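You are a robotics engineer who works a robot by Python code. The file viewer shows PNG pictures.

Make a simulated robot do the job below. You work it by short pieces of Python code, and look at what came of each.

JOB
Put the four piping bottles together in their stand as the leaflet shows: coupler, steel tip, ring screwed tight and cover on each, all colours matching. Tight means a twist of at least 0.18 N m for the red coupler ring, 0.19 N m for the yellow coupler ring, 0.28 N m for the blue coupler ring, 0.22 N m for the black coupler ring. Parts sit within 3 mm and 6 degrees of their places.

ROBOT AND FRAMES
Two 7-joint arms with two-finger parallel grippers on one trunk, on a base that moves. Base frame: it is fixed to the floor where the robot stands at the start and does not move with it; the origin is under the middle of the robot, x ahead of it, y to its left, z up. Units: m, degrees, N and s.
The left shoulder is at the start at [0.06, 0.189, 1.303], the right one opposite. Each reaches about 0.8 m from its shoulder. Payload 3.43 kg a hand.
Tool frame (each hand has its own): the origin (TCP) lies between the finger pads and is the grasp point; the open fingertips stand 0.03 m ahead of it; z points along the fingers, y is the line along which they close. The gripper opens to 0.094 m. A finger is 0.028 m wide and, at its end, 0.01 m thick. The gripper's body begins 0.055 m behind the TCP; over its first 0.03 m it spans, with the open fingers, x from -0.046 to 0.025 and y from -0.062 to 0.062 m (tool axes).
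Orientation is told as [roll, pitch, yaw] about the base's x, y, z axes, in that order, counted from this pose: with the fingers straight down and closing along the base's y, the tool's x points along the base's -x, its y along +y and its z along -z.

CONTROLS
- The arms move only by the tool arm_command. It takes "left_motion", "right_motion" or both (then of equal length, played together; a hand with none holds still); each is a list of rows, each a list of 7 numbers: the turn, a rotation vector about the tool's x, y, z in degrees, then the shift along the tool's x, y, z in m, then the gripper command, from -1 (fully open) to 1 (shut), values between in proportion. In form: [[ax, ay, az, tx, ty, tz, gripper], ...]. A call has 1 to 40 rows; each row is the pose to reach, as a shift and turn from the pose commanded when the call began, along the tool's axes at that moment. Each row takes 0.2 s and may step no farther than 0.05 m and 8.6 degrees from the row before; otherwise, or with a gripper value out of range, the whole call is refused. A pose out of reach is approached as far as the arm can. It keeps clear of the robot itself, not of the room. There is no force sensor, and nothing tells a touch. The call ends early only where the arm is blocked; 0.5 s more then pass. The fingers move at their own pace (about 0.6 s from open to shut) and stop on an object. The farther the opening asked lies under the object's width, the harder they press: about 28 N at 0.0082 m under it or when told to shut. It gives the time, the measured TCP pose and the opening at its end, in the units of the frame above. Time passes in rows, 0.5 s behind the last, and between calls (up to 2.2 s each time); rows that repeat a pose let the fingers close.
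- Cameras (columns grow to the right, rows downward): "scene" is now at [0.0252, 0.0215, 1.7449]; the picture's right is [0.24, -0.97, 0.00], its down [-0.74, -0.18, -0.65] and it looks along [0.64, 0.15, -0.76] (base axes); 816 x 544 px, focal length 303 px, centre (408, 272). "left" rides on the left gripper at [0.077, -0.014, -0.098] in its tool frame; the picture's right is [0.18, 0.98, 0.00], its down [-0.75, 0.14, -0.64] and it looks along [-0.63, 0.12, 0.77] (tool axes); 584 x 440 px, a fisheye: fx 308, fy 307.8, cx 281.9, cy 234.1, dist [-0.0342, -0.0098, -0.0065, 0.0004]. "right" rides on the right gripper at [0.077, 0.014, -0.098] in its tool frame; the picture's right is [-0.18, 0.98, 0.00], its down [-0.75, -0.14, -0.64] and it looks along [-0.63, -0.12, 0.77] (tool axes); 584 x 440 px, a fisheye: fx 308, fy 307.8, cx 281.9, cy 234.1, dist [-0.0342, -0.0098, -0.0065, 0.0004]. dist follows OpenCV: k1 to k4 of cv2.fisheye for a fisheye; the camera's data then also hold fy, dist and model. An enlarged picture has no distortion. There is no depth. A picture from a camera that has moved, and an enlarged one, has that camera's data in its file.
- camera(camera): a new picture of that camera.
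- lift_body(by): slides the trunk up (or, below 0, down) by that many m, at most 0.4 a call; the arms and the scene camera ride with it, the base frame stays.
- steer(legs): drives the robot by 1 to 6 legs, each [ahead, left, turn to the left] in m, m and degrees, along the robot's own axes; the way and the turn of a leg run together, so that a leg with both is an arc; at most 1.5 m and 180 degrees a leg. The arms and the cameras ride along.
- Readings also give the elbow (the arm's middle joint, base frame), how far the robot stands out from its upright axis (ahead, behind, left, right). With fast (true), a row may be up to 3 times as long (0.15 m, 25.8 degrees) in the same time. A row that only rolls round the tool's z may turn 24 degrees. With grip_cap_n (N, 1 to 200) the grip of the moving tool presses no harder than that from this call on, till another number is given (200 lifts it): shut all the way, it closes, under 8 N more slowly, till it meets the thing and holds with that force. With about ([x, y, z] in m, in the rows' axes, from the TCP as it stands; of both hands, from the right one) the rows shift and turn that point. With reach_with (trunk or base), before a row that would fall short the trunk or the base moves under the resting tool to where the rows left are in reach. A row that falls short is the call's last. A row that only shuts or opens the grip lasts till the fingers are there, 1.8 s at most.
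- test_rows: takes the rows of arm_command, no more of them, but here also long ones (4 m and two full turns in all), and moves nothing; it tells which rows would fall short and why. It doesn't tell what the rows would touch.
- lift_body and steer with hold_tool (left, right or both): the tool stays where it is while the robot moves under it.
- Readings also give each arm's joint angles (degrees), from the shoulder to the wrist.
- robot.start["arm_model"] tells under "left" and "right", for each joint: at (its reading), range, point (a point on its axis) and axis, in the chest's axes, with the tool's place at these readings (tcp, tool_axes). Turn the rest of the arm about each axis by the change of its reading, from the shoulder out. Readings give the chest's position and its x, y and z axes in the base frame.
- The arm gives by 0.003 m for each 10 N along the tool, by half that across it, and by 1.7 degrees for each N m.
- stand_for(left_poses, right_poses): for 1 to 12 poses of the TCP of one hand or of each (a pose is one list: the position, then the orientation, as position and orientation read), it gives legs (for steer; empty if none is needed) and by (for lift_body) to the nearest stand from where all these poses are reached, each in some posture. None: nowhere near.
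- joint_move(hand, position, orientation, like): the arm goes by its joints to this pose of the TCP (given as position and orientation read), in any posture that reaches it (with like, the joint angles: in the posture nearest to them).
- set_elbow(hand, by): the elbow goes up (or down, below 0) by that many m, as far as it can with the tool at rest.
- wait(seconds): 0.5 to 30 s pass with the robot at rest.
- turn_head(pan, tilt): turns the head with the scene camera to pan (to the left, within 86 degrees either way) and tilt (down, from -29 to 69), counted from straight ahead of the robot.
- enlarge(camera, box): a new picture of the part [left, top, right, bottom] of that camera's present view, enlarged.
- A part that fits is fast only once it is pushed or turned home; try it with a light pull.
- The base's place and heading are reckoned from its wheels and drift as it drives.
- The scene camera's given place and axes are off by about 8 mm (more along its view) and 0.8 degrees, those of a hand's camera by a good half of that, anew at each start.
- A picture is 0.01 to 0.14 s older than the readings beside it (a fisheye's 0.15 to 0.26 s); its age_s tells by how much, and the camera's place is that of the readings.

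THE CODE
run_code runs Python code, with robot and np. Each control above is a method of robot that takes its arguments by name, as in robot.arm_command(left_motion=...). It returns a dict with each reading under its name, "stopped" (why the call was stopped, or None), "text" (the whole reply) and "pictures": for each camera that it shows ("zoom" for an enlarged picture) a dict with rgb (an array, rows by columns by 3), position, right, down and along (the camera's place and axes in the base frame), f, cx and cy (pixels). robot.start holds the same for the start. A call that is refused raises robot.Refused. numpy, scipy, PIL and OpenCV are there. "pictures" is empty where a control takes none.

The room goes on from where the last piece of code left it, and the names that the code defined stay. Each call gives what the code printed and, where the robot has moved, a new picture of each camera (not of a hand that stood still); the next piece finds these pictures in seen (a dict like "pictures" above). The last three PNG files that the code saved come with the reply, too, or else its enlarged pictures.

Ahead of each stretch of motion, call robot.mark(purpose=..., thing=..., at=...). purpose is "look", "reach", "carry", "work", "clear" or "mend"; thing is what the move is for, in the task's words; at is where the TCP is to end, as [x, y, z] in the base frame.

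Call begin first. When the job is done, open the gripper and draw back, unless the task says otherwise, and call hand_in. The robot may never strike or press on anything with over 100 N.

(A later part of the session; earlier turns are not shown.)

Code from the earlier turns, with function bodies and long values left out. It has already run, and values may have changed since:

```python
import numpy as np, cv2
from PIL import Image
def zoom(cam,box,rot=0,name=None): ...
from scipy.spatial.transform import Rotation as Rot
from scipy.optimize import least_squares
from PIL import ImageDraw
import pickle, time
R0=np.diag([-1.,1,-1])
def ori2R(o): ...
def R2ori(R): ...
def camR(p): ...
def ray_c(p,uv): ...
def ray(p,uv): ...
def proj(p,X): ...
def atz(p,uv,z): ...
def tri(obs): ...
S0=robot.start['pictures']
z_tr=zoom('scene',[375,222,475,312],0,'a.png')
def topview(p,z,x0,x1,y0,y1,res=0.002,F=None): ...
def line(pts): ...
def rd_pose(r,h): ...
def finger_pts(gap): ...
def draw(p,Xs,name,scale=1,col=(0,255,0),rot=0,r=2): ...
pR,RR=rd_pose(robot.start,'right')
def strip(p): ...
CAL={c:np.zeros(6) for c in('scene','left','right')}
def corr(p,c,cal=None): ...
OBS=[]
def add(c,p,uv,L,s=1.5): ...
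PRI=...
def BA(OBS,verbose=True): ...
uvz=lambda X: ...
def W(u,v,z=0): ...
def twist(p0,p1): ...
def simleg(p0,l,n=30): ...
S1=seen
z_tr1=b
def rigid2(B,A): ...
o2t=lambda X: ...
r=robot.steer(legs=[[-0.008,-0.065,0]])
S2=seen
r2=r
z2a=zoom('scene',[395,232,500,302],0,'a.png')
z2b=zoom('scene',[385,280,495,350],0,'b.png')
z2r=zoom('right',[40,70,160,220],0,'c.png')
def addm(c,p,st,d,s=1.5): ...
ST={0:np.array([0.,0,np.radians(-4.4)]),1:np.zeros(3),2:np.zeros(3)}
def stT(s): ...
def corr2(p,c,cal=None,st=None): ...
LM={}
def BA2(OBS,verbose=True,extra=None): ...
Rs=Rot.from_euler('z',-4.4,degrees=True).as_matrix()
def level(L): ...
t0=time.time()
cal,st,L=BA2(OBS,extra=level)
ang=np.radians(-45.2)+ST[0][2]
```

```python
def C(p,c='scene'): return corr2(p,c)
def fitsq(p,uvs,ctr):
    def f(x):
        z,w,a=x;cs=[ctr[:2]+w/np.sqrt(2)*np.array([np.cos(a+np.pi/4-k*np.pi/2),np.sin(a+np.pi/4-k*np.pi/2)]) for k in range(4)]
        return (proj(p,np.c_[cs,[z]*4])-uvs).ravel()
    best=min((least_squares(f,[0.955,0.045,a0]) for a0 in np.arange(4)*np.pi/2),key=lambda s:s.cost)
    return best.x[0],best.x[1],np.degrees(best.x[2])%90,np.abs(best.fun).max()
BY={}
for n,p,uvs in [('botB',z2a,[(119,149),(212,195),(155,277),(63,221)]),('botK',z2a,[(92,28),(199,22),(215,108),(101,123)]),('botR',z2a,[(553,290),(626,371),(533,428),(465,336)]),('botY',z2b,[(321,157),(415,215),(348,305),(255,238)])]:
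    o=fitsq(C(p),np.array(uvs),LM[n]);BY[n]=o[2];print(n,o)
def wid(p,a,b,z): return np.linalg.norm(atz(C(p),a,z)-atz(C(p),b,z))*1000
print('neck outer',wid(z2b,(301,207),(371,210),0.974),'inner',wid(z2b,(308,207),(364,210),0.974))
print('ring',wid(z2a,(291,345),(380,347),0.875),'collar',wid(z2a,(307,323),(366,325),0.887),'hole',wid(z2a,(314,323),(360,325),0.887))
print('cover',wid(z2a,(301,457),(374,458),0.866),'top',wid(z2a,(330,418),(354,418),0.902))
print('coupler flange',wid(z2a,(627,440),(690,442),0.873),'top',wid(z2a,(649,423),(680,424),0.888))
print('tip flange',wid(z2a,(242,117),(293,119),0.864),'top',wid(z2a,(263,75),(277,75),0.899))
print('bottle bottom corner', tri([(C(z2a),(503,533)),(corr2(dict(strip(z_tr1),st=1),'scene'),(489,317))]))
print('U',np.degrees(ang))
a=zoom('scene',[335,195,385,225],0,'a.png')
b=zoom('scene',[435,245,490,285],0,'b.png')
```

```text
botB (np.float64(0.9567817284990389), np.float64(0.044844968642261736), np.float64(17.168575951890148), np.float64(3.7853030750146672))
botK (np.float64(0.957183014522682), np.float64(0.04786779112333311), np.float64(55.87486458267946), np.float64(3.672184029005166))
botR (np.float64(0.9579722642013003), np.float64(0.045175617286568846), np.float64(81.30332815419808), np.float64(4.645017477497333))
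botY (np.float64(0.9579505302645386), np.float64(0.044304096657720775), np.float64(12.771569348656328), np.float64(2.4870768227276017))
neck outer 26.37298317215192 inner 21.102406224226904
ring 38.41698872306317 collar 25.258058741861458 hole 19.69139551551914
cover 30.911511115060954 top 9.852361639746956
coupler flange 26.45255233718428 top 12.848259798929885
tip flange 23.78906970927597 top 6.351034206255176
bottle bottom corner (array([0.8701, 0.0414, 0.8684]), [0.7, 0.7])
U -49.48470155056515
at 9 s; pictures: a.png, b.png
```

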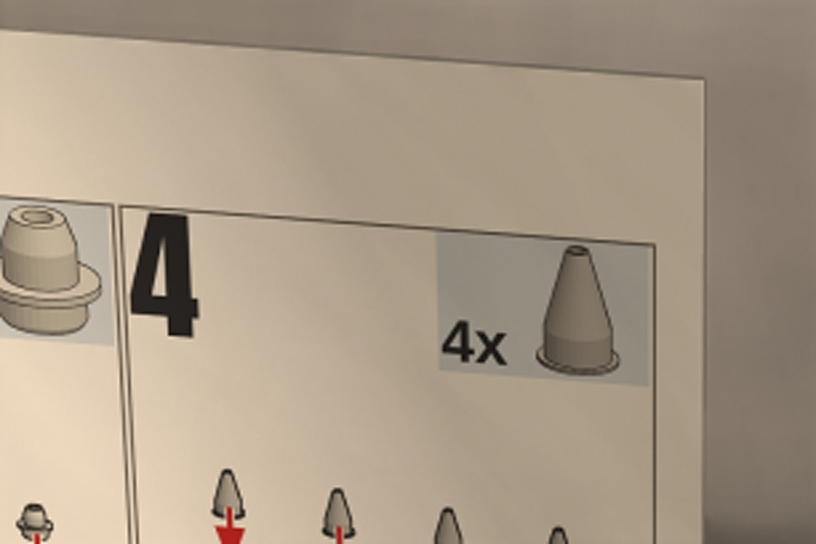

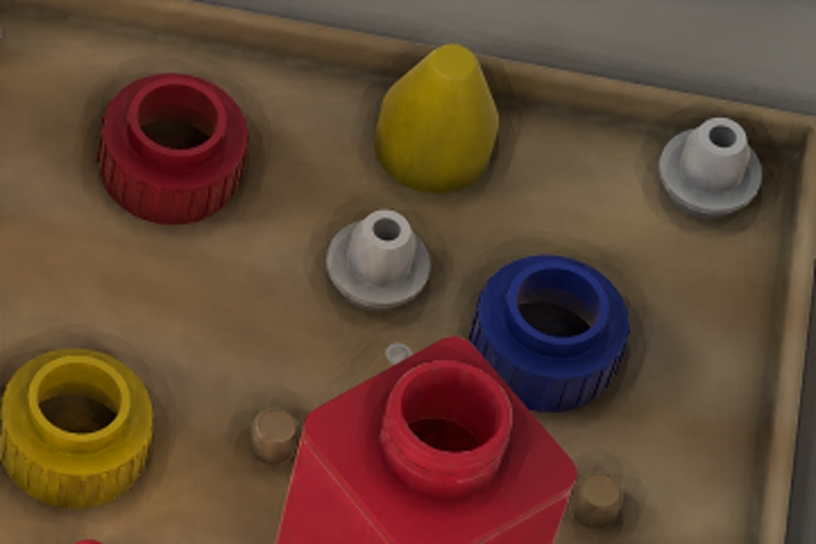

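```python
from scipy.spatial.transform import Slerp
SH=np.array(r2['chest position'])+np.array(r2['chest axes']).T@[0.058,-0.19,0]
def G(w): return float(np.clip(1-2*w/0.094,-1,1))
def Ry(yaw,tilt=0): # tilt>0: fingers point away from the camera side
    return Rot.from_euler('z',yaw,degrees=True).as_matrix()@Rot.from_euler('y',-tilt,degrees=True).as_matrix()@R0
class St: pass
A=St();A.p,A.R=rd_pose(r2,'right');A.g=-1.;A.r=r2;A.log=[]
def rows_of(poses):
    return [[*map(float,Rot.from_matrix(A.R.T@R).as_rotvec(degrees=True)),*map(float,A.R.T@(np.array(p)-A.p)),float(g)] for p,R,g in poses]
def rounded(pts,rad):
    pts=[np.array(p,float) for p in pts];out=[pts[0]]
    for i in range(1,len(pts)-1):
        a,b,c=pts[i-1],pts[i],pts[i+1];rr=rad[i-1] if hasattr(rad,'__len__') else rad
        la=np.linalg.norm(b-a);lc=np.linalg.norm(c-b)
        da=min(rr,la*(0.5 if i>1 else 0.999));dc=min(rr,lc*(0.5 if i<len(pts)-2 else 0.999))
        s=b+(a-b)/max(la,1e-9)*da;e=b+(c-b)/max(lc,1e-9)*dc
        for t in np.linspace(0,1,15): out.append((1-t)**2*s+2*t*(1-t)*b+t*t*e)
    out.append(pts[-1]);return np.array(out)
def plan(pts,R1=None,g1=None,rad=0.06,v=0.045,acc=0.012,rot=(0,1),gr=(0,1),start=None,wmax=8.0):
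    p0,R0_,g0=start or (A.p,A.R,A.g)
    R1=R0_ if R1 is None else R1;g1=g0 if g1 is None else g1
    c=rounded([p0]+list(pts),rad);s=np.r_[0,np.cumsum(np.linalg.norm(np.diff(c,axis=0),axis=1))];Ltot=s[-1]
    rv=Rot.from_matrix(R0_.T@R1).as_rotvec();an=np.degrees(np.linalg.norm(rv))
    for n in range(1,200):
        k=np.arange(n);st=np.minimum(np.minimum((k+0.7)*acc,(n-k-0.3)*acc),v)
        if st.sum()<Ltot: continue
        fr=np.cumsum(st)/st.sum();w=np.clip((fr-rot[0])/(rot[1]-rot[0]),0,1)
        if np.max(np.diff(np.r_[0,w]))*an<=wmax: break
    gw=np.clip((fr-gr[0])/(gr[1]-gr[0]),0,1)
    return [(np.array([np.interp(f*Ltot,s,c[:,j]) for j in range(3)]),R0_@Rot.from_rotvec(rv*x).as_matrix(),g0+(g1-g0)*y) for f,x,y in zip(fr,w,gw)]
def run(poses,show=True,**kw):
    for i in range(0,len(poses),40):
        ch=poses[i:i+40]
        r=robot.arm_command(right_motion=rows_of(ch),**kw)
        A.p,A.R,A.g=np.array(ch[-1][0]),ch[-1][1],ch[-1][2];A.r=r
        A.mp,A.mR=rd_pose(r,'right');A.gap=r['right_finger_gap']
        A.log.append((A.p.copy(),A.R.copy(),A.g,{k:v for k,v in r.items() if k!='pictures'},{k:strip(v) for k,v in r['pictures'].items()}))
        if show: print('t',r['clock'],'cmd',A.p,'err mm',(A.mp-A.p)*1000,'rot',Rot.from_matrix(A.mR@A.R.T).as_rotvec(degrees=True).round(2),'gap',A.gap,'J',r['right_joint angles'],'stop',r['stopped'])
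        if r['stopped'] or 'short' in r['text'] or 'block' in r['text']:
            print(r['text']);raise RuntimeError('stopped')
    return r
def test(poses):
    return robot.test_rows(right_motion=rows_of(poses))['text']
def pol(az,rad,z): return np.array([SH[0]+rad*np.cos(np.radians(az)),SH[1]+rad*np.sin(np.radians(az)),z])
def azr(p): d=np.array(p)[:2]-SH[:2];return np.degrees(np.arctan2(d[1],d[0])),np.linalg.norm(d)
cb=(LM['bFL']+LM['bNR']+LM['bFR']+LM['bNL'])/4;cy=(LM['yNL']+LM['yFR'])/2
PK={'B':cb,'Y':cy,'R':cy+(cy-cb),'K':cb-(cy-cb)};print(PK,SH)
for k in LM:
    if k[:2] in('bo','co','cp','ri','ti'): print(k,np.round(azr(LM[k]),3))
hov=np.r_[LM['botR'][:2],1.04]
P1=plan([pol(110,0.36,1.19),pol(65,0.38,1.16),pol(30,0.40,1.11),hov],Ry(BY['botR']),G(0.072),rad=0.12)
print(len(P1),test(P1))
for nm,p,R in [('cp1',np.r_[LM['cp1'][:2],0.90],Ry(17)),('covY',np.r_[LM['covY'][:2],0.90],Ry(25)),('ringR',np.r_[LM['ringR'][:2],0.90],Ry(30)),('ringK',np.r_[LM['ringK'][:2],0.90],Ry(0)),('tip3',np.r_[LM['tip3'][:2],0.90],Ry(40)),('tip4',np.r_[LM['tip4'][:2],0.90],Ry(40)),('R',np.r_[PK['R'][:2],1.1],Ry(40.5)),('K',np.r_[PK['K'][:2],0.96],Ry(40.5))]:
    print(nm,robot.test_rows(right_motion=rows_of([(pol(110,0.36,1.19),Ry(90),0),(pol(65,0.38,1.16),Ry(60),0),(np.r_[p[:2],1.1],R,0),(p,R,0)]))['text'])
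print('leaflet top right',tri([(corr2(dict(strip(S0['scene']),st=0),'scene'),(353.5,216)),(corr2(dict(strip(S1['scene']),st=1),'scene'),(391,184)),(C(S2['scene']),(378,198))]))
```

```text
{'B': array([0.5231, 0.2739, 0.9061]), 'Y': array([0.4683, 0.3384, 0.9059]), 'R': array([0.4134, 0.403 , 0.9058]), 'K': array([0.578 , 0.2093, 0.9062])} [ 0.5225 -0.062   1.3037]
board [79.685  0.163]
botB [43.013  0.408]
botK [43.23  0.48]
botR [18.287  0.392]
botY [27.177  0.249]
covB [45.572  0.27 ]
covK [11.977  0.264]
covR [28.526  0.364]
covY [24.159  0.538]
cp1 [17.066  0.558]
cp2 [23.998  0.49 ]
cp3 [11.898  0.436]
cp4 [7.152 0.379]
ringB [18.662  0.492]
ringK [1.03  0.301]
ringR [30.929  0.506]
ringY [31.005  0.416]
tip1 [21.854  0.449]
tip2 [38.99  0.33]
tip3 [57.631  0.251]
tip4 [37.902  0.532]
22 every row is in reach
cp1 right hand would fall short: row 3, 4 (row 3: joint 6 at its end (1 is at the shoulder); short by 0.036 m and 4.0 degrees; the last pose is in reach with the trunk moved by -0.05 m; with reach_with the robot looks for a place from which the rows are in reach)
covY every row is in reach
ringR every row is in reach
ringK every row is in reach
tip3 every row is in reach
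tip4 every row is in reach
R every row is in reach
K every row is in reach
leaflet top right (array([0.8077, 0.3551, 1.1223]), [1.4, 1.7, 1.1])
at 9 s; pictures: scene
```

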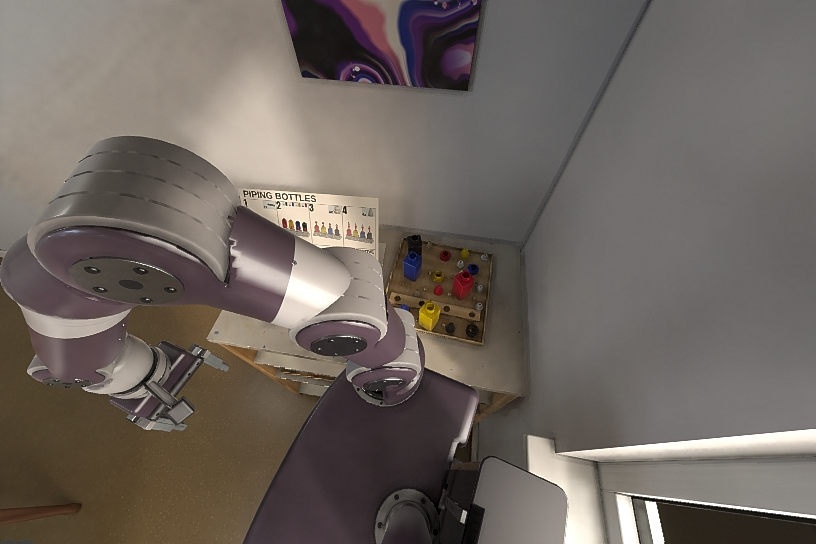

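```python
robot.mark(purpose='reach',thing='red bottle',at=[float(LM['botR'][0]),float(LM['botR'][1]),0.95])
r=run(P1)
def Z(cam,X,half,name=None,rot=0,p=None):
    # enlarge round a 3D point; half = half size in px of the plain picture
    p=p or PIC[cam];uv=proj(C(p,cam),X)[0];hx,hy=(half,half) if cam!='scene' else (half*1.5,half)
    H,Wd=p['rgb'].shape[:2]
    box=[max(0,uv[0]-hx),max(0,uv[1]-hy),min(Wd,uv[0]+hx),min(H,uv[1]+hy)]
    return zoom(cam,[int(round(x)) for x in box],rot,name)
PIC=dict(r['pictures']);print(PIC.keys())
h1=PIC['right'];print(strip(h1),A.mp+A.mR@[0.077,0.014,-0.098])
h1z=Z('right',LM['botR'],70)
draw(C(h1z,'right'),list(LM.values()),'a.png',2)
draw(C(h1,'right'),list(LM.values()),'b.png',2)
```

```text
t 14.3 cmd [0.8947 0.061  1.04  ] err mm [-0.028   0.0811  1.    ] rot [ 0.27 -0.24 -0.  ] gap 0.0718 J [98.9, 37.5, 21.9, 97.0, 0.3, 23.4, -63.4] stop None
dict_keys([])
Traceback (most recent call last):
  File "code22", line 11, in <module>
    h1=PIC['right'];print(strip(h1),A.mp+A.mR@[0.077,0.014,-0.098])
       ~~~^^^^^^^^^
KeyError: 'right'
at 14 s; pictures: scene, right
```

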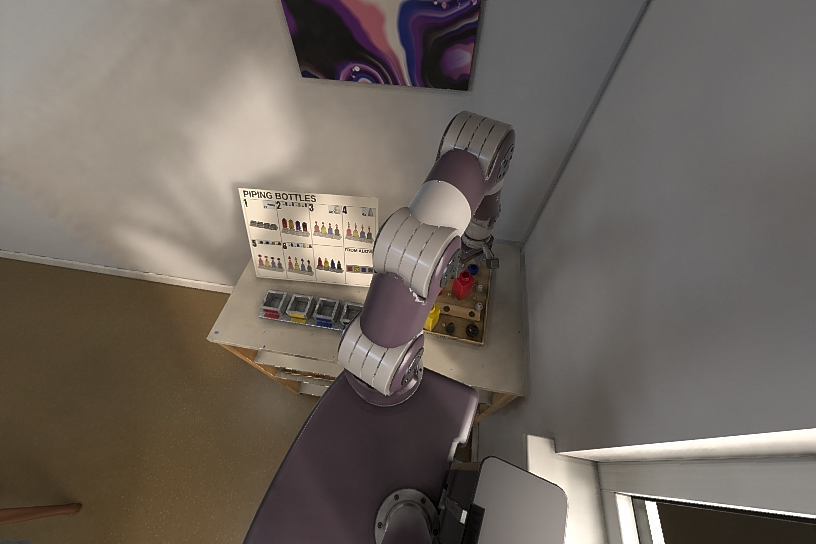

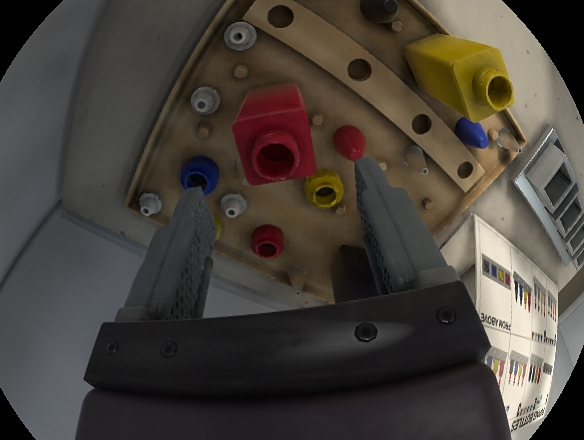

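```python
PIC=dict(seen)
def snap(*cams):
    for c in cams or('right',): PIC[c]=robot.camera(camera=c)['pictures'][c]
h1=PIC['right'];print(strip(h1),A.mp+A.mR@[0.077,0.014,-0.098])
def zd(cam,X,half,name,pts=None,scale=2):
    z=Z(cam,X,half);draw(C(z,cam),pts if pts is not None else list(LM.values()),name,scale);return z
h1a=zd('right',LM['botR']*[1,1,0]+[0,0,0.9],95,'a.png')
h1b=zd('right',(LM['botY']+LM['covR'])/2,100,'b.png')
z2s=zoom('scene',[250,280,370,335],0,'c.png')
```

```text
{'position': array([ 0.8691, -0.0109,  1.139 ]), 'right': array([-0.9434,  0.3315, -0.0012]), 'down': array([0.2527, 0.7213, 0.6448]), 'along': array([ 0.2146,  0.6081, -0.7643]), 'f': 308.0, 'cx': 281.9, 'cy': 234.1, 'fy': 307.8, 'dist': array([-0.0342, -0.0098, -0.0065,  0.0004]), 'model': 'fisheye', 'age_s': 0.235} [ 0.8688 -0.0134  1.1385]
at 14 s; pictures: a.png, b.png, c.png
```

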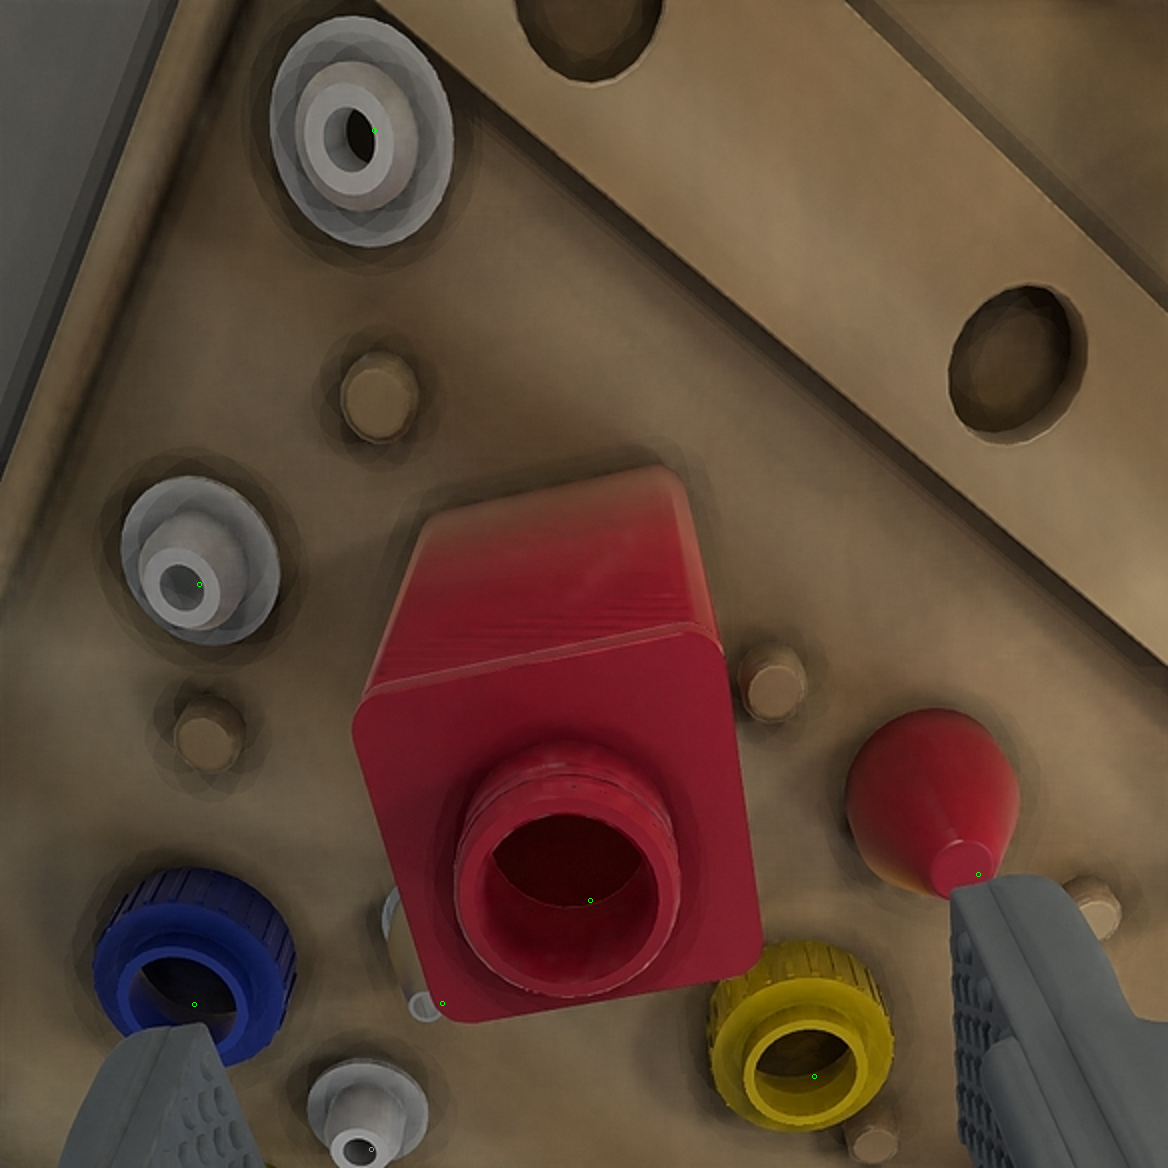

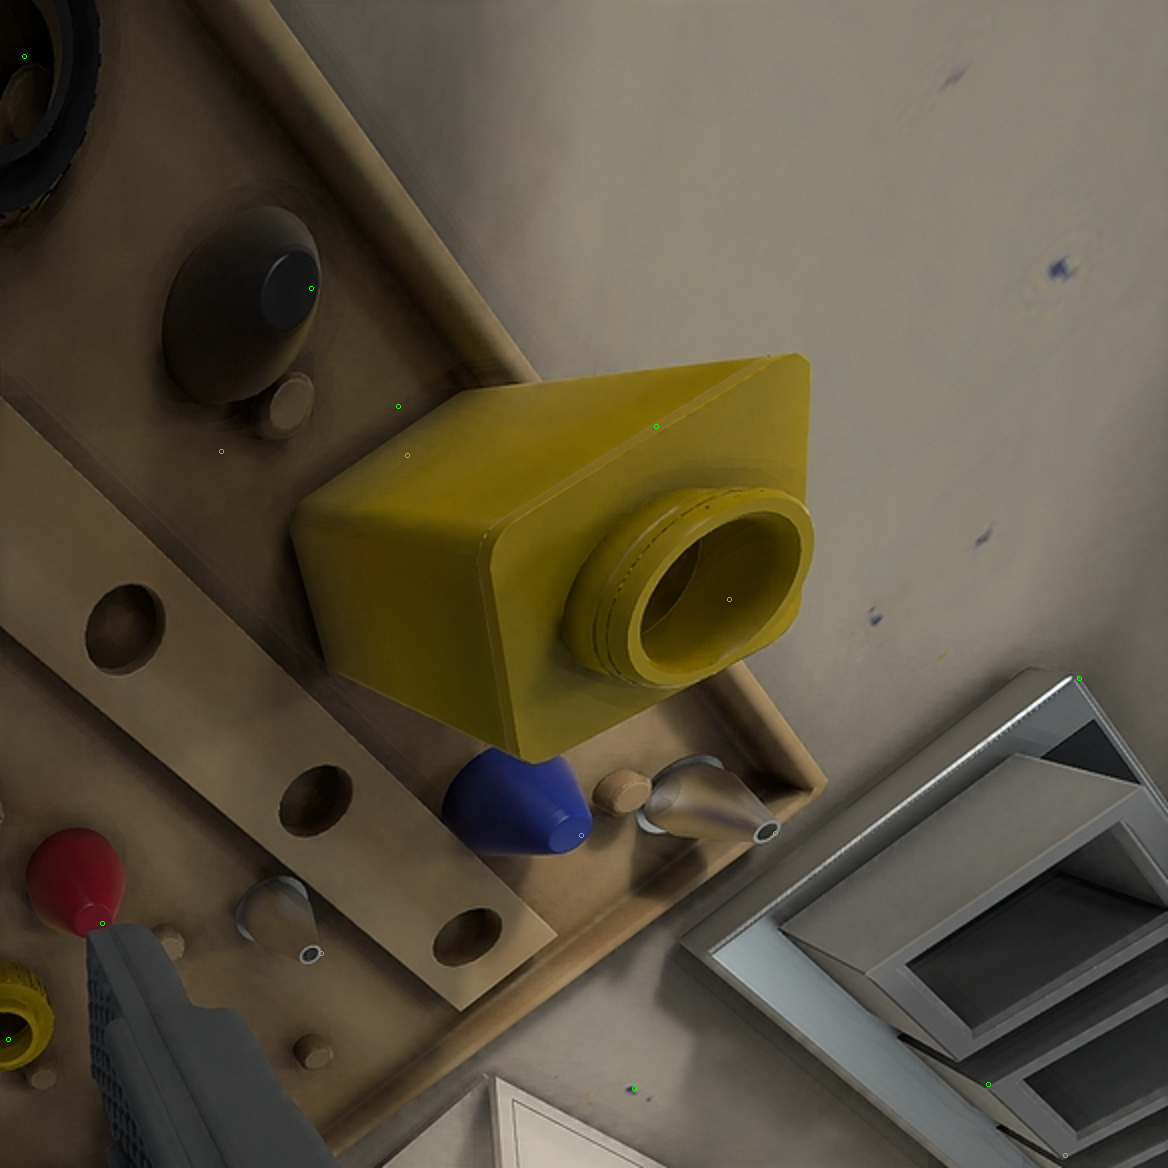

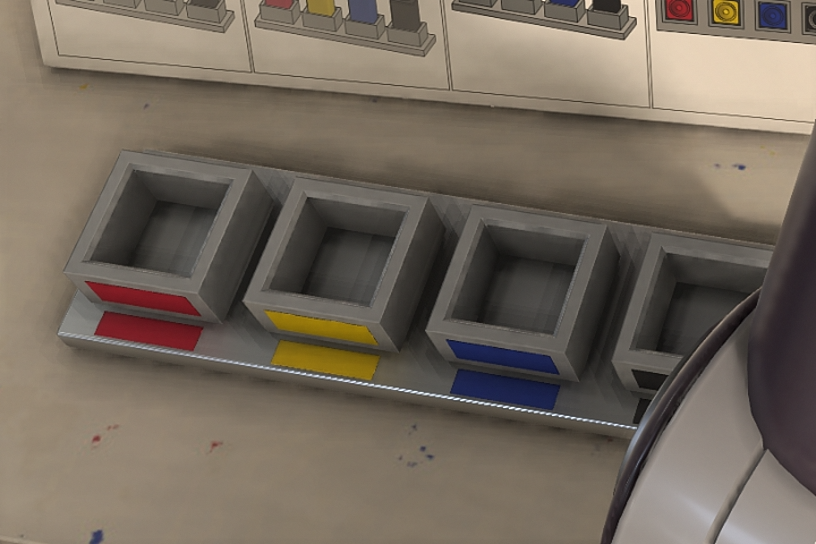

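```python
Ms=[RR.T@camR(S0['right']),rd_pose(r2,'right')[1].T@camR(S2['right']),A.mR.T@camR(h1)]
Ps=[RR.T@(S0['right']['position']-pR),rd_pose(r2,'right')[1].T@(S2['right']['position']-rd_pose(r2,'right')[0]),A.mR.T@(h1['position']-A.mp)]
MR=Rot.from_matrix(Ms).mean().as_matrix();print([Rot.from_matrix(MR.T@m).as_rotvec(degrees=True) for m in Ms],Ps)
MP=np.array([0.077,0.014,-0.098])
def setpose(p,tp,tR):
    p['position']=tp+tR@MP;p['right'],p['down'],p['along']=(tR@MR).T;p['tp']=np.array(tp);p['tR']=np.array(tR);return p
for o in OBS:
    if o[0]=='right': setpose(o[1],*( (pR,RR) if o[1]['st']==0 else rd_pose(r2,'right')))
for p in(h1,h1a,h1b): setpose(p,A.mp,A.mR)
_zoom=zoom
def zoom(cam,box,rot=0,name=None):
    p=_zoom(cam,box,rot,name)
    if cam=='right': setpose(p,A.mp,A.mR)
    return p
def snap(*cams):
    for c in cams or('right',):
        PIC[c]=robot.camera(camera=c)['pictures'][c]
        if c=='right': setpose(PIC[c],A.mp,A.mR)
h=lambda d:{k:((v[0]+.5)/2-.5,(v[1]+.5)/2-.5) for k,v in d.items()}
addm('right',h1a,2,h(dict(cp4=(349,138),cp3=(181,587),botR=(568,897),covR=(964,869),ringY=(804,1075),tip1=(424,1006),cp2=(360,1152))),1)
addm('right',h1b,2,h(dict(covK=(290,290),covB=(567,834),tip3=(766,831),tip2=(310,954),baseNR=(1074,677),spot4=(631,1089),covR=(93,920),spot3=(875,618),spot1=(1060,268))),1)
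addm('scene',z2s,2,dict(yNL=(244,300),yNR=(383,319),yFR=(429,197),yFL=(296,177),bNL=(426,331),bNR=(565,350),bFR=(608,225),bFL=(473,204),spot4=(740,167)),2)
print(S2['scene']['position'],PIC['scene']['position'],A.r['chest position'],A.r['trunk travel left (down, up)'],A.r['robot x, y, heading'])
cal,st,L=BA2(OBS,extra=level);CAL.update(cal);ST.update(st);LM.update(L)
for k,v in L.items():print(k,v)
```

```text
[array([-0.0829,  0.0728,  0.0389]), array([-0.0343, -0.0535, -0.1003]), array([ 0.1171, -0.0192,  0.0614])] [array([ 0.0761,  0.0143, -0.099 ]), array([ 0.0764,  0.0137, -0.0985]), array([ 0.0745,  0.0141, -0.0984])]
[ 0.4548 -0.1955  1.7325] [ 0.4564 -0.196   1.7325] [0.3808, -0.1992, 1.3037] [-0.875, 0.115] [0.3797, -0.2017, 117.0]
scene [  1.2168   1.9068 -10.2872] [1.1264 0.0083 0.4915]
left [-2.8265 -4.2534  7.7457] [-1.5959  1.8592  0.3425]
right [ 0.4077 -2.0744  5.0422] [0.4813 0.1131 0.5022]
rms 9.589639825314771 {0: array([ 0.008 ,  0.0297, -0.0759]), 1: array([-0.0019,  0.    , -0.0005]), 2: array([0., 0., 0.])}
  big scene [245. 372.] yNL [-2.0975 -1.1555]
  big left [ 93. 231.] spot1 [21.1514 16.4465]
  big left [ 96. 180.] spot2 [3.4445 0.3723]
  big scene [725. 288.] spot3 [-2.2771 -2.8526]
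  big left [ 61. 351.] spot3 [24.2317 14.5585]
  big left [363. 557.] spot4 [-4.9235 -2.801 ]
  big left [125. 428.] baseNR [-10.1505  -5.0759]
  big right [413. 421.] spot1 [-6.5046  2.432 ]
  big right [421. 394.] spot2 [-2.2609  0.4513]
  big right [ 81. 427.] bNR [ 0.0549 -2.2942]
  big right [428. 137.] spot1 [ 0.1935 -3.5884]
  big scene [476. 497.] spot5 [-1.539   2.1399]
  big scene [290. 471.] spot5 [ 7.6229 -0.1331]
  big right [315.25 544.25] spot4 [-3.8916 -0.7691]
  big right [437.25 308.75] spot3 [  1.4786 -32.8952]
  big right [529.75 133.75] spot1 [  9.8749 156.3495]
bFL [0.5303 0.3258 0.897 ]
bFR [0.5726 0.2763 0.8968]
bNL [0.4813 0.2842 0.8972]
bNR [0.5237 0.2354 0.897 ]
baseNR [0.5672 0.1485 0.871 ]
board [0.5483 0.0989 0.094 ]
botB [0.8237 0.2189 0.9707]
botK [0.8763 0.2703 0.9708]
botR [0.898  0.062  0.9707]
botY [0.7459 0.053  0.9701]
covB [0.7133 0.1326 0.8983]
covK [ 0.7831 -0.0069  0.8987]
covR [0.8445 0.1128 0.8991]
covY [1.0185 0.1602 0.8988]
cp1 [1.0617 0.1033 0.8847]
cp2 [0.9747 0.1396 0.8854]
cp3 [0.9534 0.0288 0.8847]
cp4 [ 0.9025 -0.0141  0.8843]
ringB [0.9926 0.0965 0.8843]
ringK [ 0.8261 -0.0565  0.8844]
ringR [0.9602 0.2    0.8843]
ringY [0.8818 0.1539 0.8844]
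spot1 [0.5026 0.1543 0.8034]
spot2 [0.4671 0.158  0.8333]
spot3 [0.5672 0.1232 0.801 ]
spot4 [0.6441 0.2863 0.8533]
spot5 [0.7008 0.0521 0.8239]
t1 [0.5233 0.1127 0.3903]
t2 [0.5271 0.0839 0.3857]
tip1 [0.9444 0.1073 0.8954]
tip2 [0.782  0.1482 0.8956]
tip3 [0.6579 0.1525 0.8956]
tip4 [0.947  0.2681 0.8956]
yFR [0.5166 0.3425 0.8969]
yNL [0.4255 0.3491 0.8978]
yNR [0.468  0.3009 0.8975]
at 14 s; pictures: none, as the robot has not moved
```

```python
OBS[:]=[o for o in OBS if not(o[0]=='right' and o[3] in('spot1','spot3') and np.allclose(o[1]['tp'],A.mp))]
for k in('spot1','spot2','spot3','spot5'): LM.pop(k)
CAL['left'][:]=0
cal,st,L=BA2(OBS,extra=level);CAL.update(cal);ST.update(st);LM.update(L)
for k,v in L.items():print(k,v)
```

```text
Traceback (most recent call last):
  File "code25", line 2, in <module>
    OBS[:]=[o for o in OBS if not(o[0]=='right' and o[3] in('spot1','spot3') and np.allclose(o[1]['tp'],A.mp))]
                                                    ^^^^^^^^^^^^^^^^^^^^^^^^
ValueError: The truth value of an array with more than one element is ambiguous. Use a.any() or a.all()
at 14 s; pictures: none, as the robot has not moved
```

```python
OBS[:]=[o for o in OBS if not(o[0]=='right' and isinstance(o[3],str) and o[3] in('spot1','spot3') and np.allclose(o[1]['tp'],A.mp))]
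for k in('spot1','spot2','spot3','spot5'): LM.pop(k)
CAL['left'][:]=0
cal,st,L=BA2(OBS,extra=level);CAL.update(cal);ST.update(st);LM.update(L)
for k,v in L.items():print(k,v)
```

```text
scene [  2.6098  -1.3838 -10.9729] [ 0.8331 -0.0297  0.293 ]
left [3.7102 0.9311 5.6224] [ 0.0812 -0.3239  0.0131]
right [ 1.0432 -2.3914  4.2846] [0.7063 0.0086 0.3859]
rms 0.4935717013142207 {0: array([ 0.012 ,  0.0283, -0.0758]), 1: array([-0.0017,  0.0013, -0.002 ]), 2: array([0., 0., 0.])}
bFL [0.5282 0.3197 0.9023]
bFR [0.5699 0.2706 0.9024]
bNL [0.4795 0.2786 0.9027]
bNR [0.5211 0.2298 0.9031]
baseNR [0.568  0.1456 0.8716]
board [0.5423 0.0938 0.1082]
botB [0.8221 0.2161 0.9727]
botK [0.8741 0.2673 0.9727]
botR [0.8971 0.0601 0.9724]
botY [0.7453 0.0507 0.9722]
covB [0.7133 0.1303 0.899 ]
covK [ 0.783  -0.0086  0.8998]
covR [0.844  0.1107 0.8999]
covY [1.0169 0.1583 0.8996]
cp1 [1.0602 0.1016 0.8857]
cp2 [0.9736 0.1376 0.8862]
cp3 [0.9526 0.0271 0.8858]
cp4 [ 0.9019 -0.0158  0.8856]
ringB [0.9917 0.0949 0.8849]
ringK [ 0.8263 -0.0583  0.885 ]
ringR [0.9588 0.1978 0.8849]
ringY [0.8811 0.1518 0.8849]
spot1 [0.4799 0.1455 0.8551]
spot2 [0.4601 0.1522 0.8548]
spot3 [0.5355 0.1123 0.855 ]
spot4 [0.6433 0.2823 0.8555]
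spot5 [0.6825 0.0476 0.8552]
t1 [0.5177 0.1079 0.4056]
t2 [0.5212 0.0795 0.4019]
tip1 [0.9435 0.1054 0.896 ]
tip2 [0.7816 0.1459 0.8962]
tip3 [0.6584 0.1499 0.8962]
tip4 [0.9452 0.2657 0.8962]
yFR [0.5147 0.3364 0.9021]
yNL [0.4246 0.3434 0.9026]
yNR [0.4664 0.2952 0.9028]
at 14 s; pictures: none, as the robot has not moved
```

```python
from scipy.ndimage import map_coordinates, gaussian_filter
def circ(c,r,a0=0,a1=360,n=90,Rm=None):
    a=np.radians(np.linspace(a0,a1,n,endpoint=(a1-a0<360)));d=np.c_[np.cos(a),np.sin(a),0*a];t=np.c_[-np.sin(a),np.cos(a),0*a]
    if Rm is not None: d=d@Rm.T;t=t@Rm.T
    return np.array(c)+r*d,t
def seg(a,b,n=30):
    a=np.array(a);b=np.array(b);s=np.linspace(0,1,n)[:,None];return a+(b-a)*s,np.tile((b-a)/np.linalg.norm(b-a),(n,1))
def cat(l): return np.vstack([x[0] for x in l]),np.vstack([x[1] for x in l])
def efit(q,model,x0,wins=(10,6,4,3),name=None,prior=None,minG=1.0,scale=2,sm=1.0,rot=0):
    # q: corrected picture. model(x)->(points,tangents)
    im=gaussian_filter(q['rgb'].astype(float),(sm,sm,0));x=np.array(x0,float);H,Wd=im.shape[:2]
    for w in wins:
        P,T=model(x);uv=proj(q,P);t=proj(q,P+T*1e-4)-uv;t/=np.linalg.norm(t,axis=1)[:,None];n=np.c_[-t[:,1],t[:,0]]
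        s=np.arange(-w-1,w+1.01,0.25)
        prof=0
        for dt in(-2,0,2):
            S=uv[:,None,:]+s[None,:,None]*n[:,None,:]+dt*t[:,None,:]
            prof=prof+np.stack([map_coordinates(im[...,c],[S[...,1],S[...,0]],order=1,mode='nearest') for c in range(3)],-1)/3
        g=np.linalg.norm(prof[:,8:]-prof[:,:-8],axis=-1)/2;ss=s[4:-4]
        k=np.argmax(g*np.exp(-0.5*(ss/(1.2*w))**2),axis=1);gm=g[np.arange(len(g)),k]
        ok=(gm>minG)&(k>0)&(k<len(ss)-1)&(uv[:,0]>3)&(uv[:,1]>3)&(uv[:,0]<Wd-4)&(uv[:,1]<H-4)
        E=uv+n*ss[k][:,None]
        def f(x):
            r=((proj(q,model(x)[0])-E)*n).sum(1)[ok]
            return np.r_[r,prior(x)] if prior else r
        sol=least_squares(f,x,loss='cauchy',f_scale=max(0.7,w/5),x_scale=1e-3);x=sol.x
    res=sol.fun[:ok.sum()]
    if name:
        I=Image.fromarray(q['rgb']).resize((Wd*scale,H*scale),Image.BICUBIC);d=ImageDraw.Draw(I)
        for u in (proj(q,model(x)[0])+.5)*scale-.5: d.ellipse([u[0]-1,u[1]-1,u[0]+1,u[1]+1],fill=(0,255,0))
        if rot: I=I.rotate(rot)
        I.save(name)
    return x,float(np.mean(np.abs(res)<1.2)*ok.mean())
def sq(c,w,yaw,sides=(0,1,2,3),frac=0.7,n=25):
    l=[]
    for k in sides:
        a=yaw+k*np.pi/2;d=np.array([np.cos(a),np.sin(a),0]);t=np.array([-d[1],d[0],0])
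        l.append(seg(c+d*w/2-t*w/2*frac,c+d*w/2+t*w/2*frac,n))
    return cat(l)
zb_=Z('right',LM['botR'],55);q=C(zb_,'right')
zt=LM['botR'][2]
def mb(x): return cat([circ([x[0],x[1],zt],x[3]),sq(np.array([x[0],x[1],zt-x[5]]),x[4],x[2])])
x,s=efit(q,mb,[*LM['botR'][:2],np.radians(81.3),0.0105,0.043,0.016],name='a.png');print(x*1000,np.degrees(x[2]),s)
```

```text
[ 897.3248   60.6148 1469.0667   11.0083   41.9093   15.4633] 84.17131953318118 0.4052631578947369
at 14 s; pictures: a.png
```

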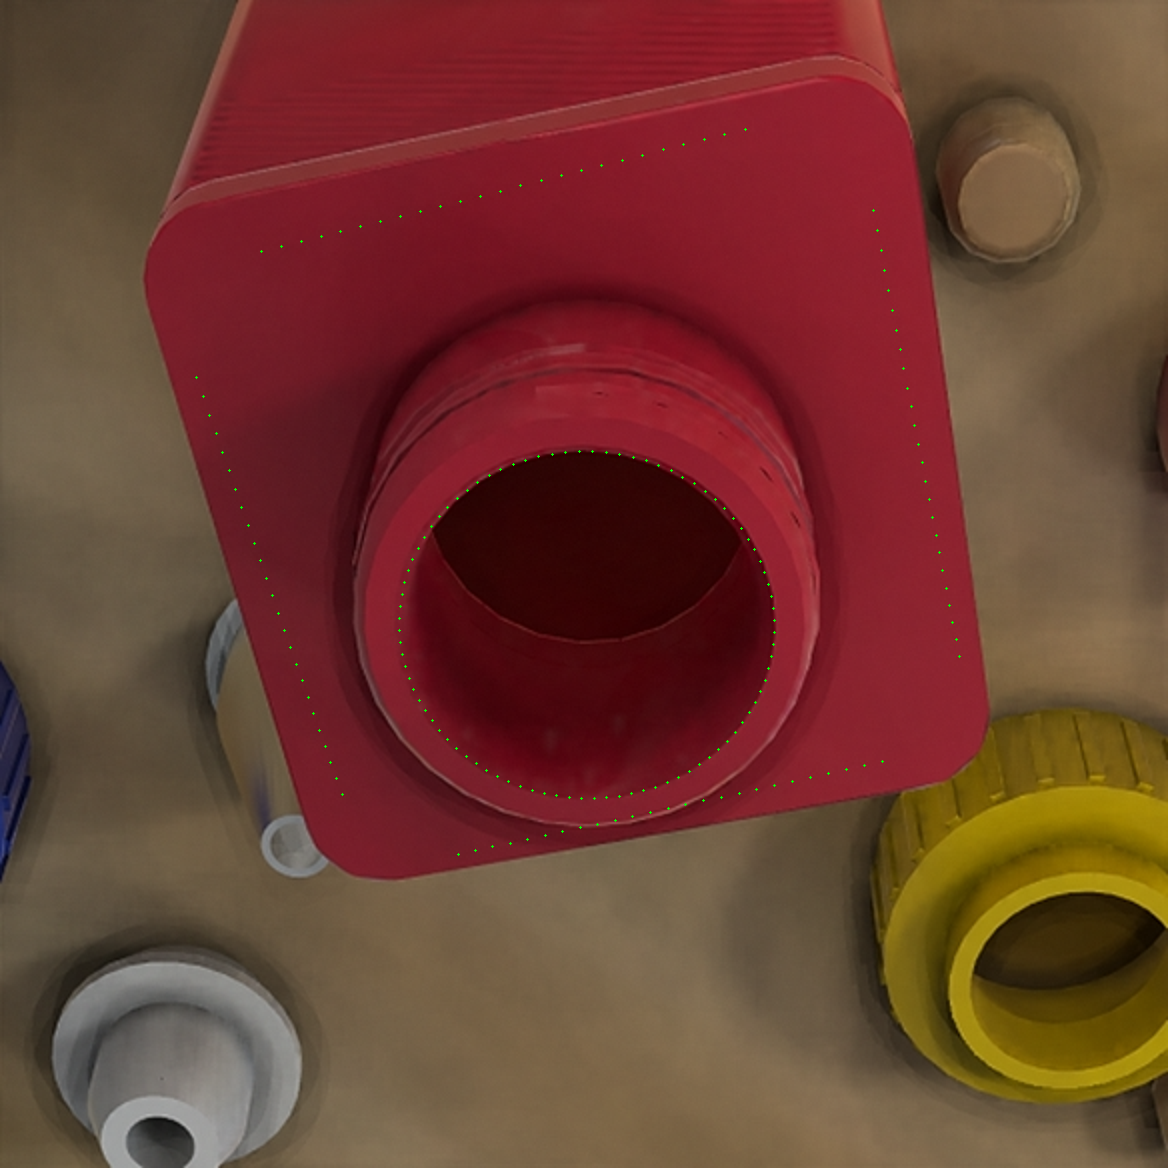

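```python
x,s=efit(q,mb,[0.8973,0.0606,np.radians(82),0.011,0.047,0.016],wins=(16,10,6,4,3),name='a.png');print(x*1000,np.degrees(x[2]),s)
```

```text
[ 898.1806   61.3734 1421.7958   12.0461   47.9579   21.6212] 81.4628988010018 0.6368421052631579
at 14 s; pictures: a.png
```

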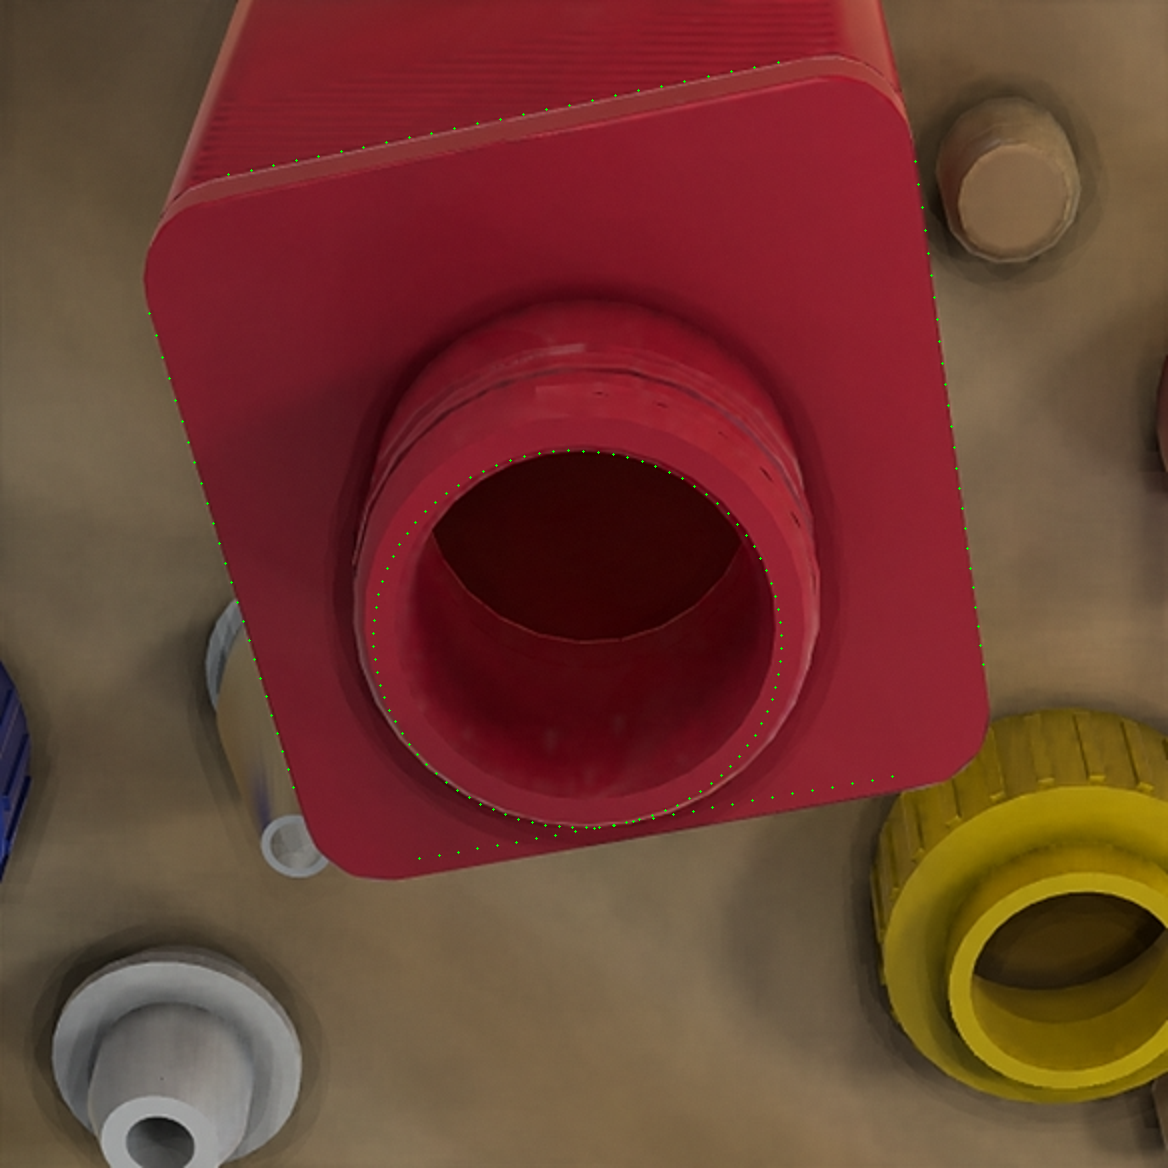

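```python
def bias():
    A.bp=A.mp-A.p;A.bR=A.mR@A.R.T
def aimp(p): return np.array(p)-A.bp
def aimR(R): return A.bR.T@R
bias()
tgt=np.array([0.8973,0.0606,0.948])
P=plan([aimp(tgt+[0,0,0.06]),aimp(tgt)],aimR(Ry(81.5)),rot=(0,0.5),v=0.03,acc=0.01)
P+=[(P[-1][0],P[-1][1],1.0)]
robot.mark(purpose='reach',thing='red bottle',at=tgt.tolist())
r=run(P)
snap();g1=Z('right',np.r_[tgt[:2],0.965],110);draw(C(g1,'right'),list(LM.values()),'a.png',2)
```

```text
t 16.8 cmd [0.8973 0.0605 0.947 ] err mm [-0.428   2.0811 -0.1   ] rot [-0.18  0.13 -0.31] gap 0.0499 J [98.8, 52.0, 24.6, 87.3, -1.1, 16.6, -62.0] stop None
at 17 s; pictures: scene, right, a.png
```

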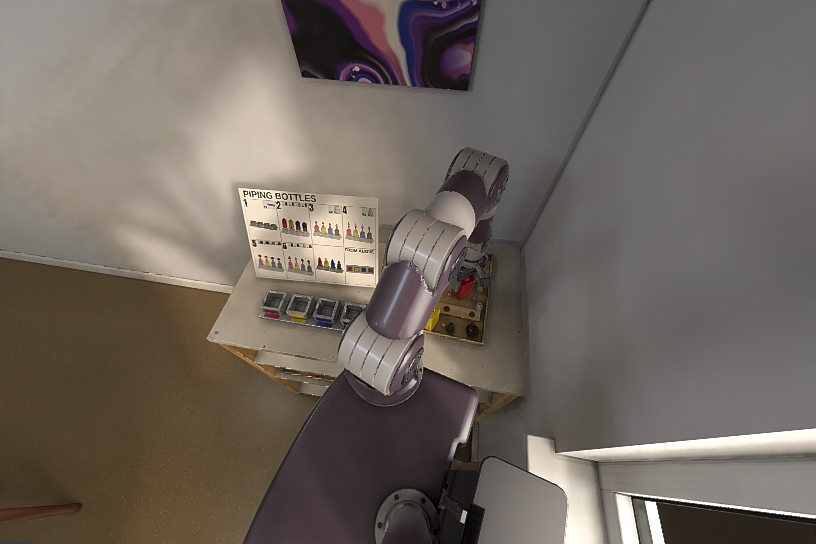

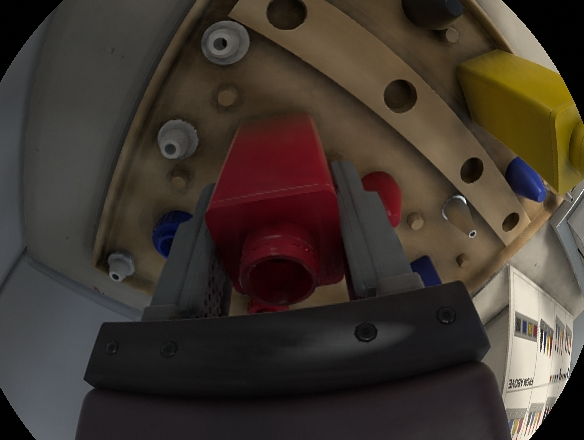

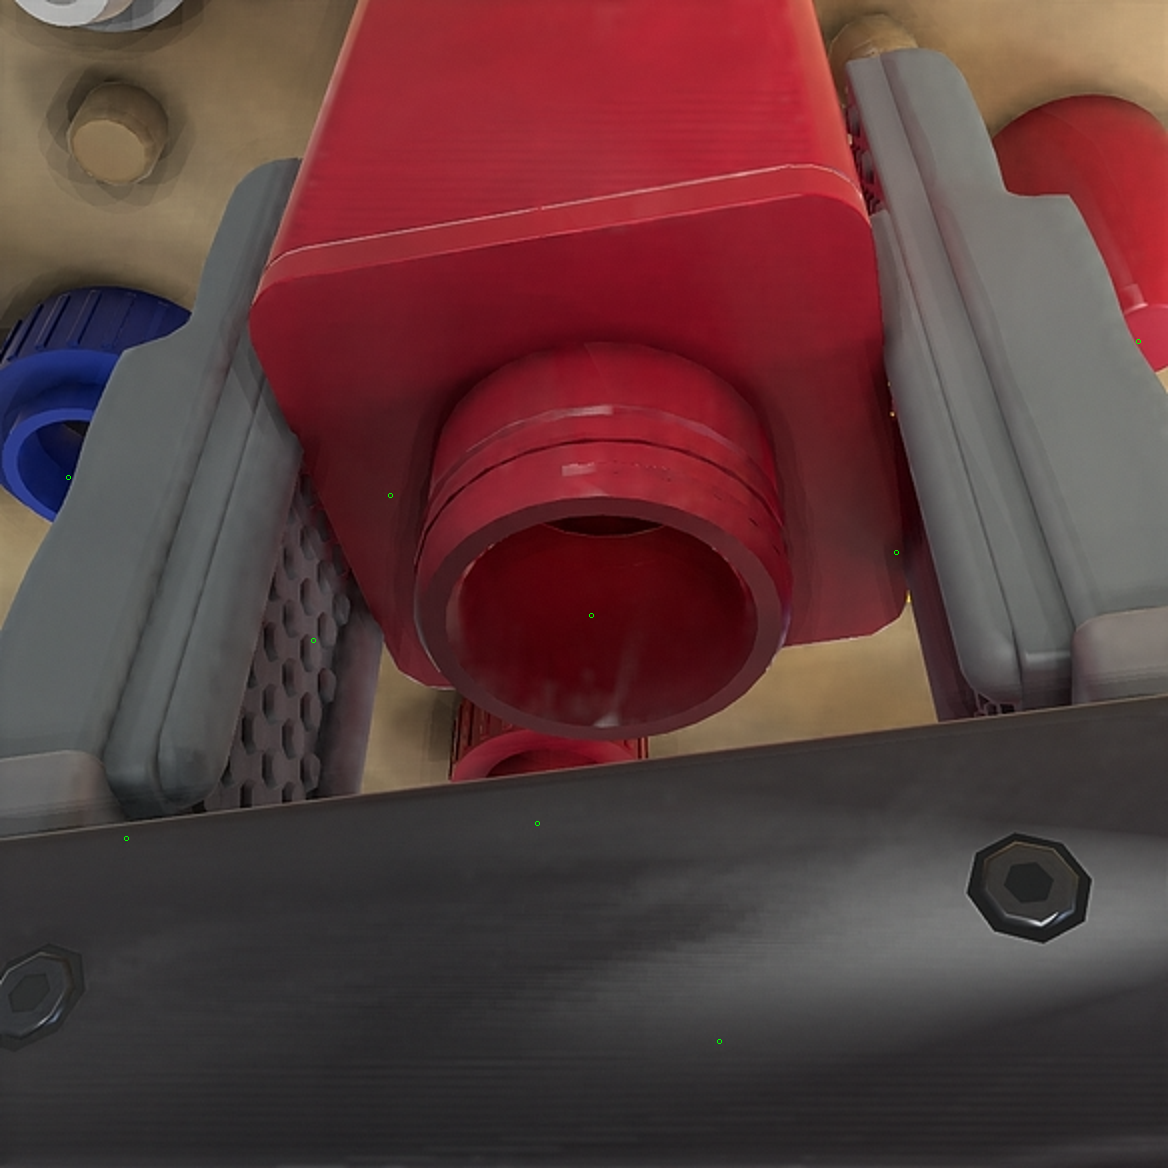

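```python
g1a=zd('right',(LM['cp4']+LM['cp3'])/2,85,'a.png')
g1b=zd('right',(LM['tip2']+LM['covB'])/2,85,'b.png')
g1c=Z('right',A.mp+A.mR@[0.014,0.025,0.012],45,'c.png')
```

```text
at 17 s; pictures: a.png, b.png, c.png
```

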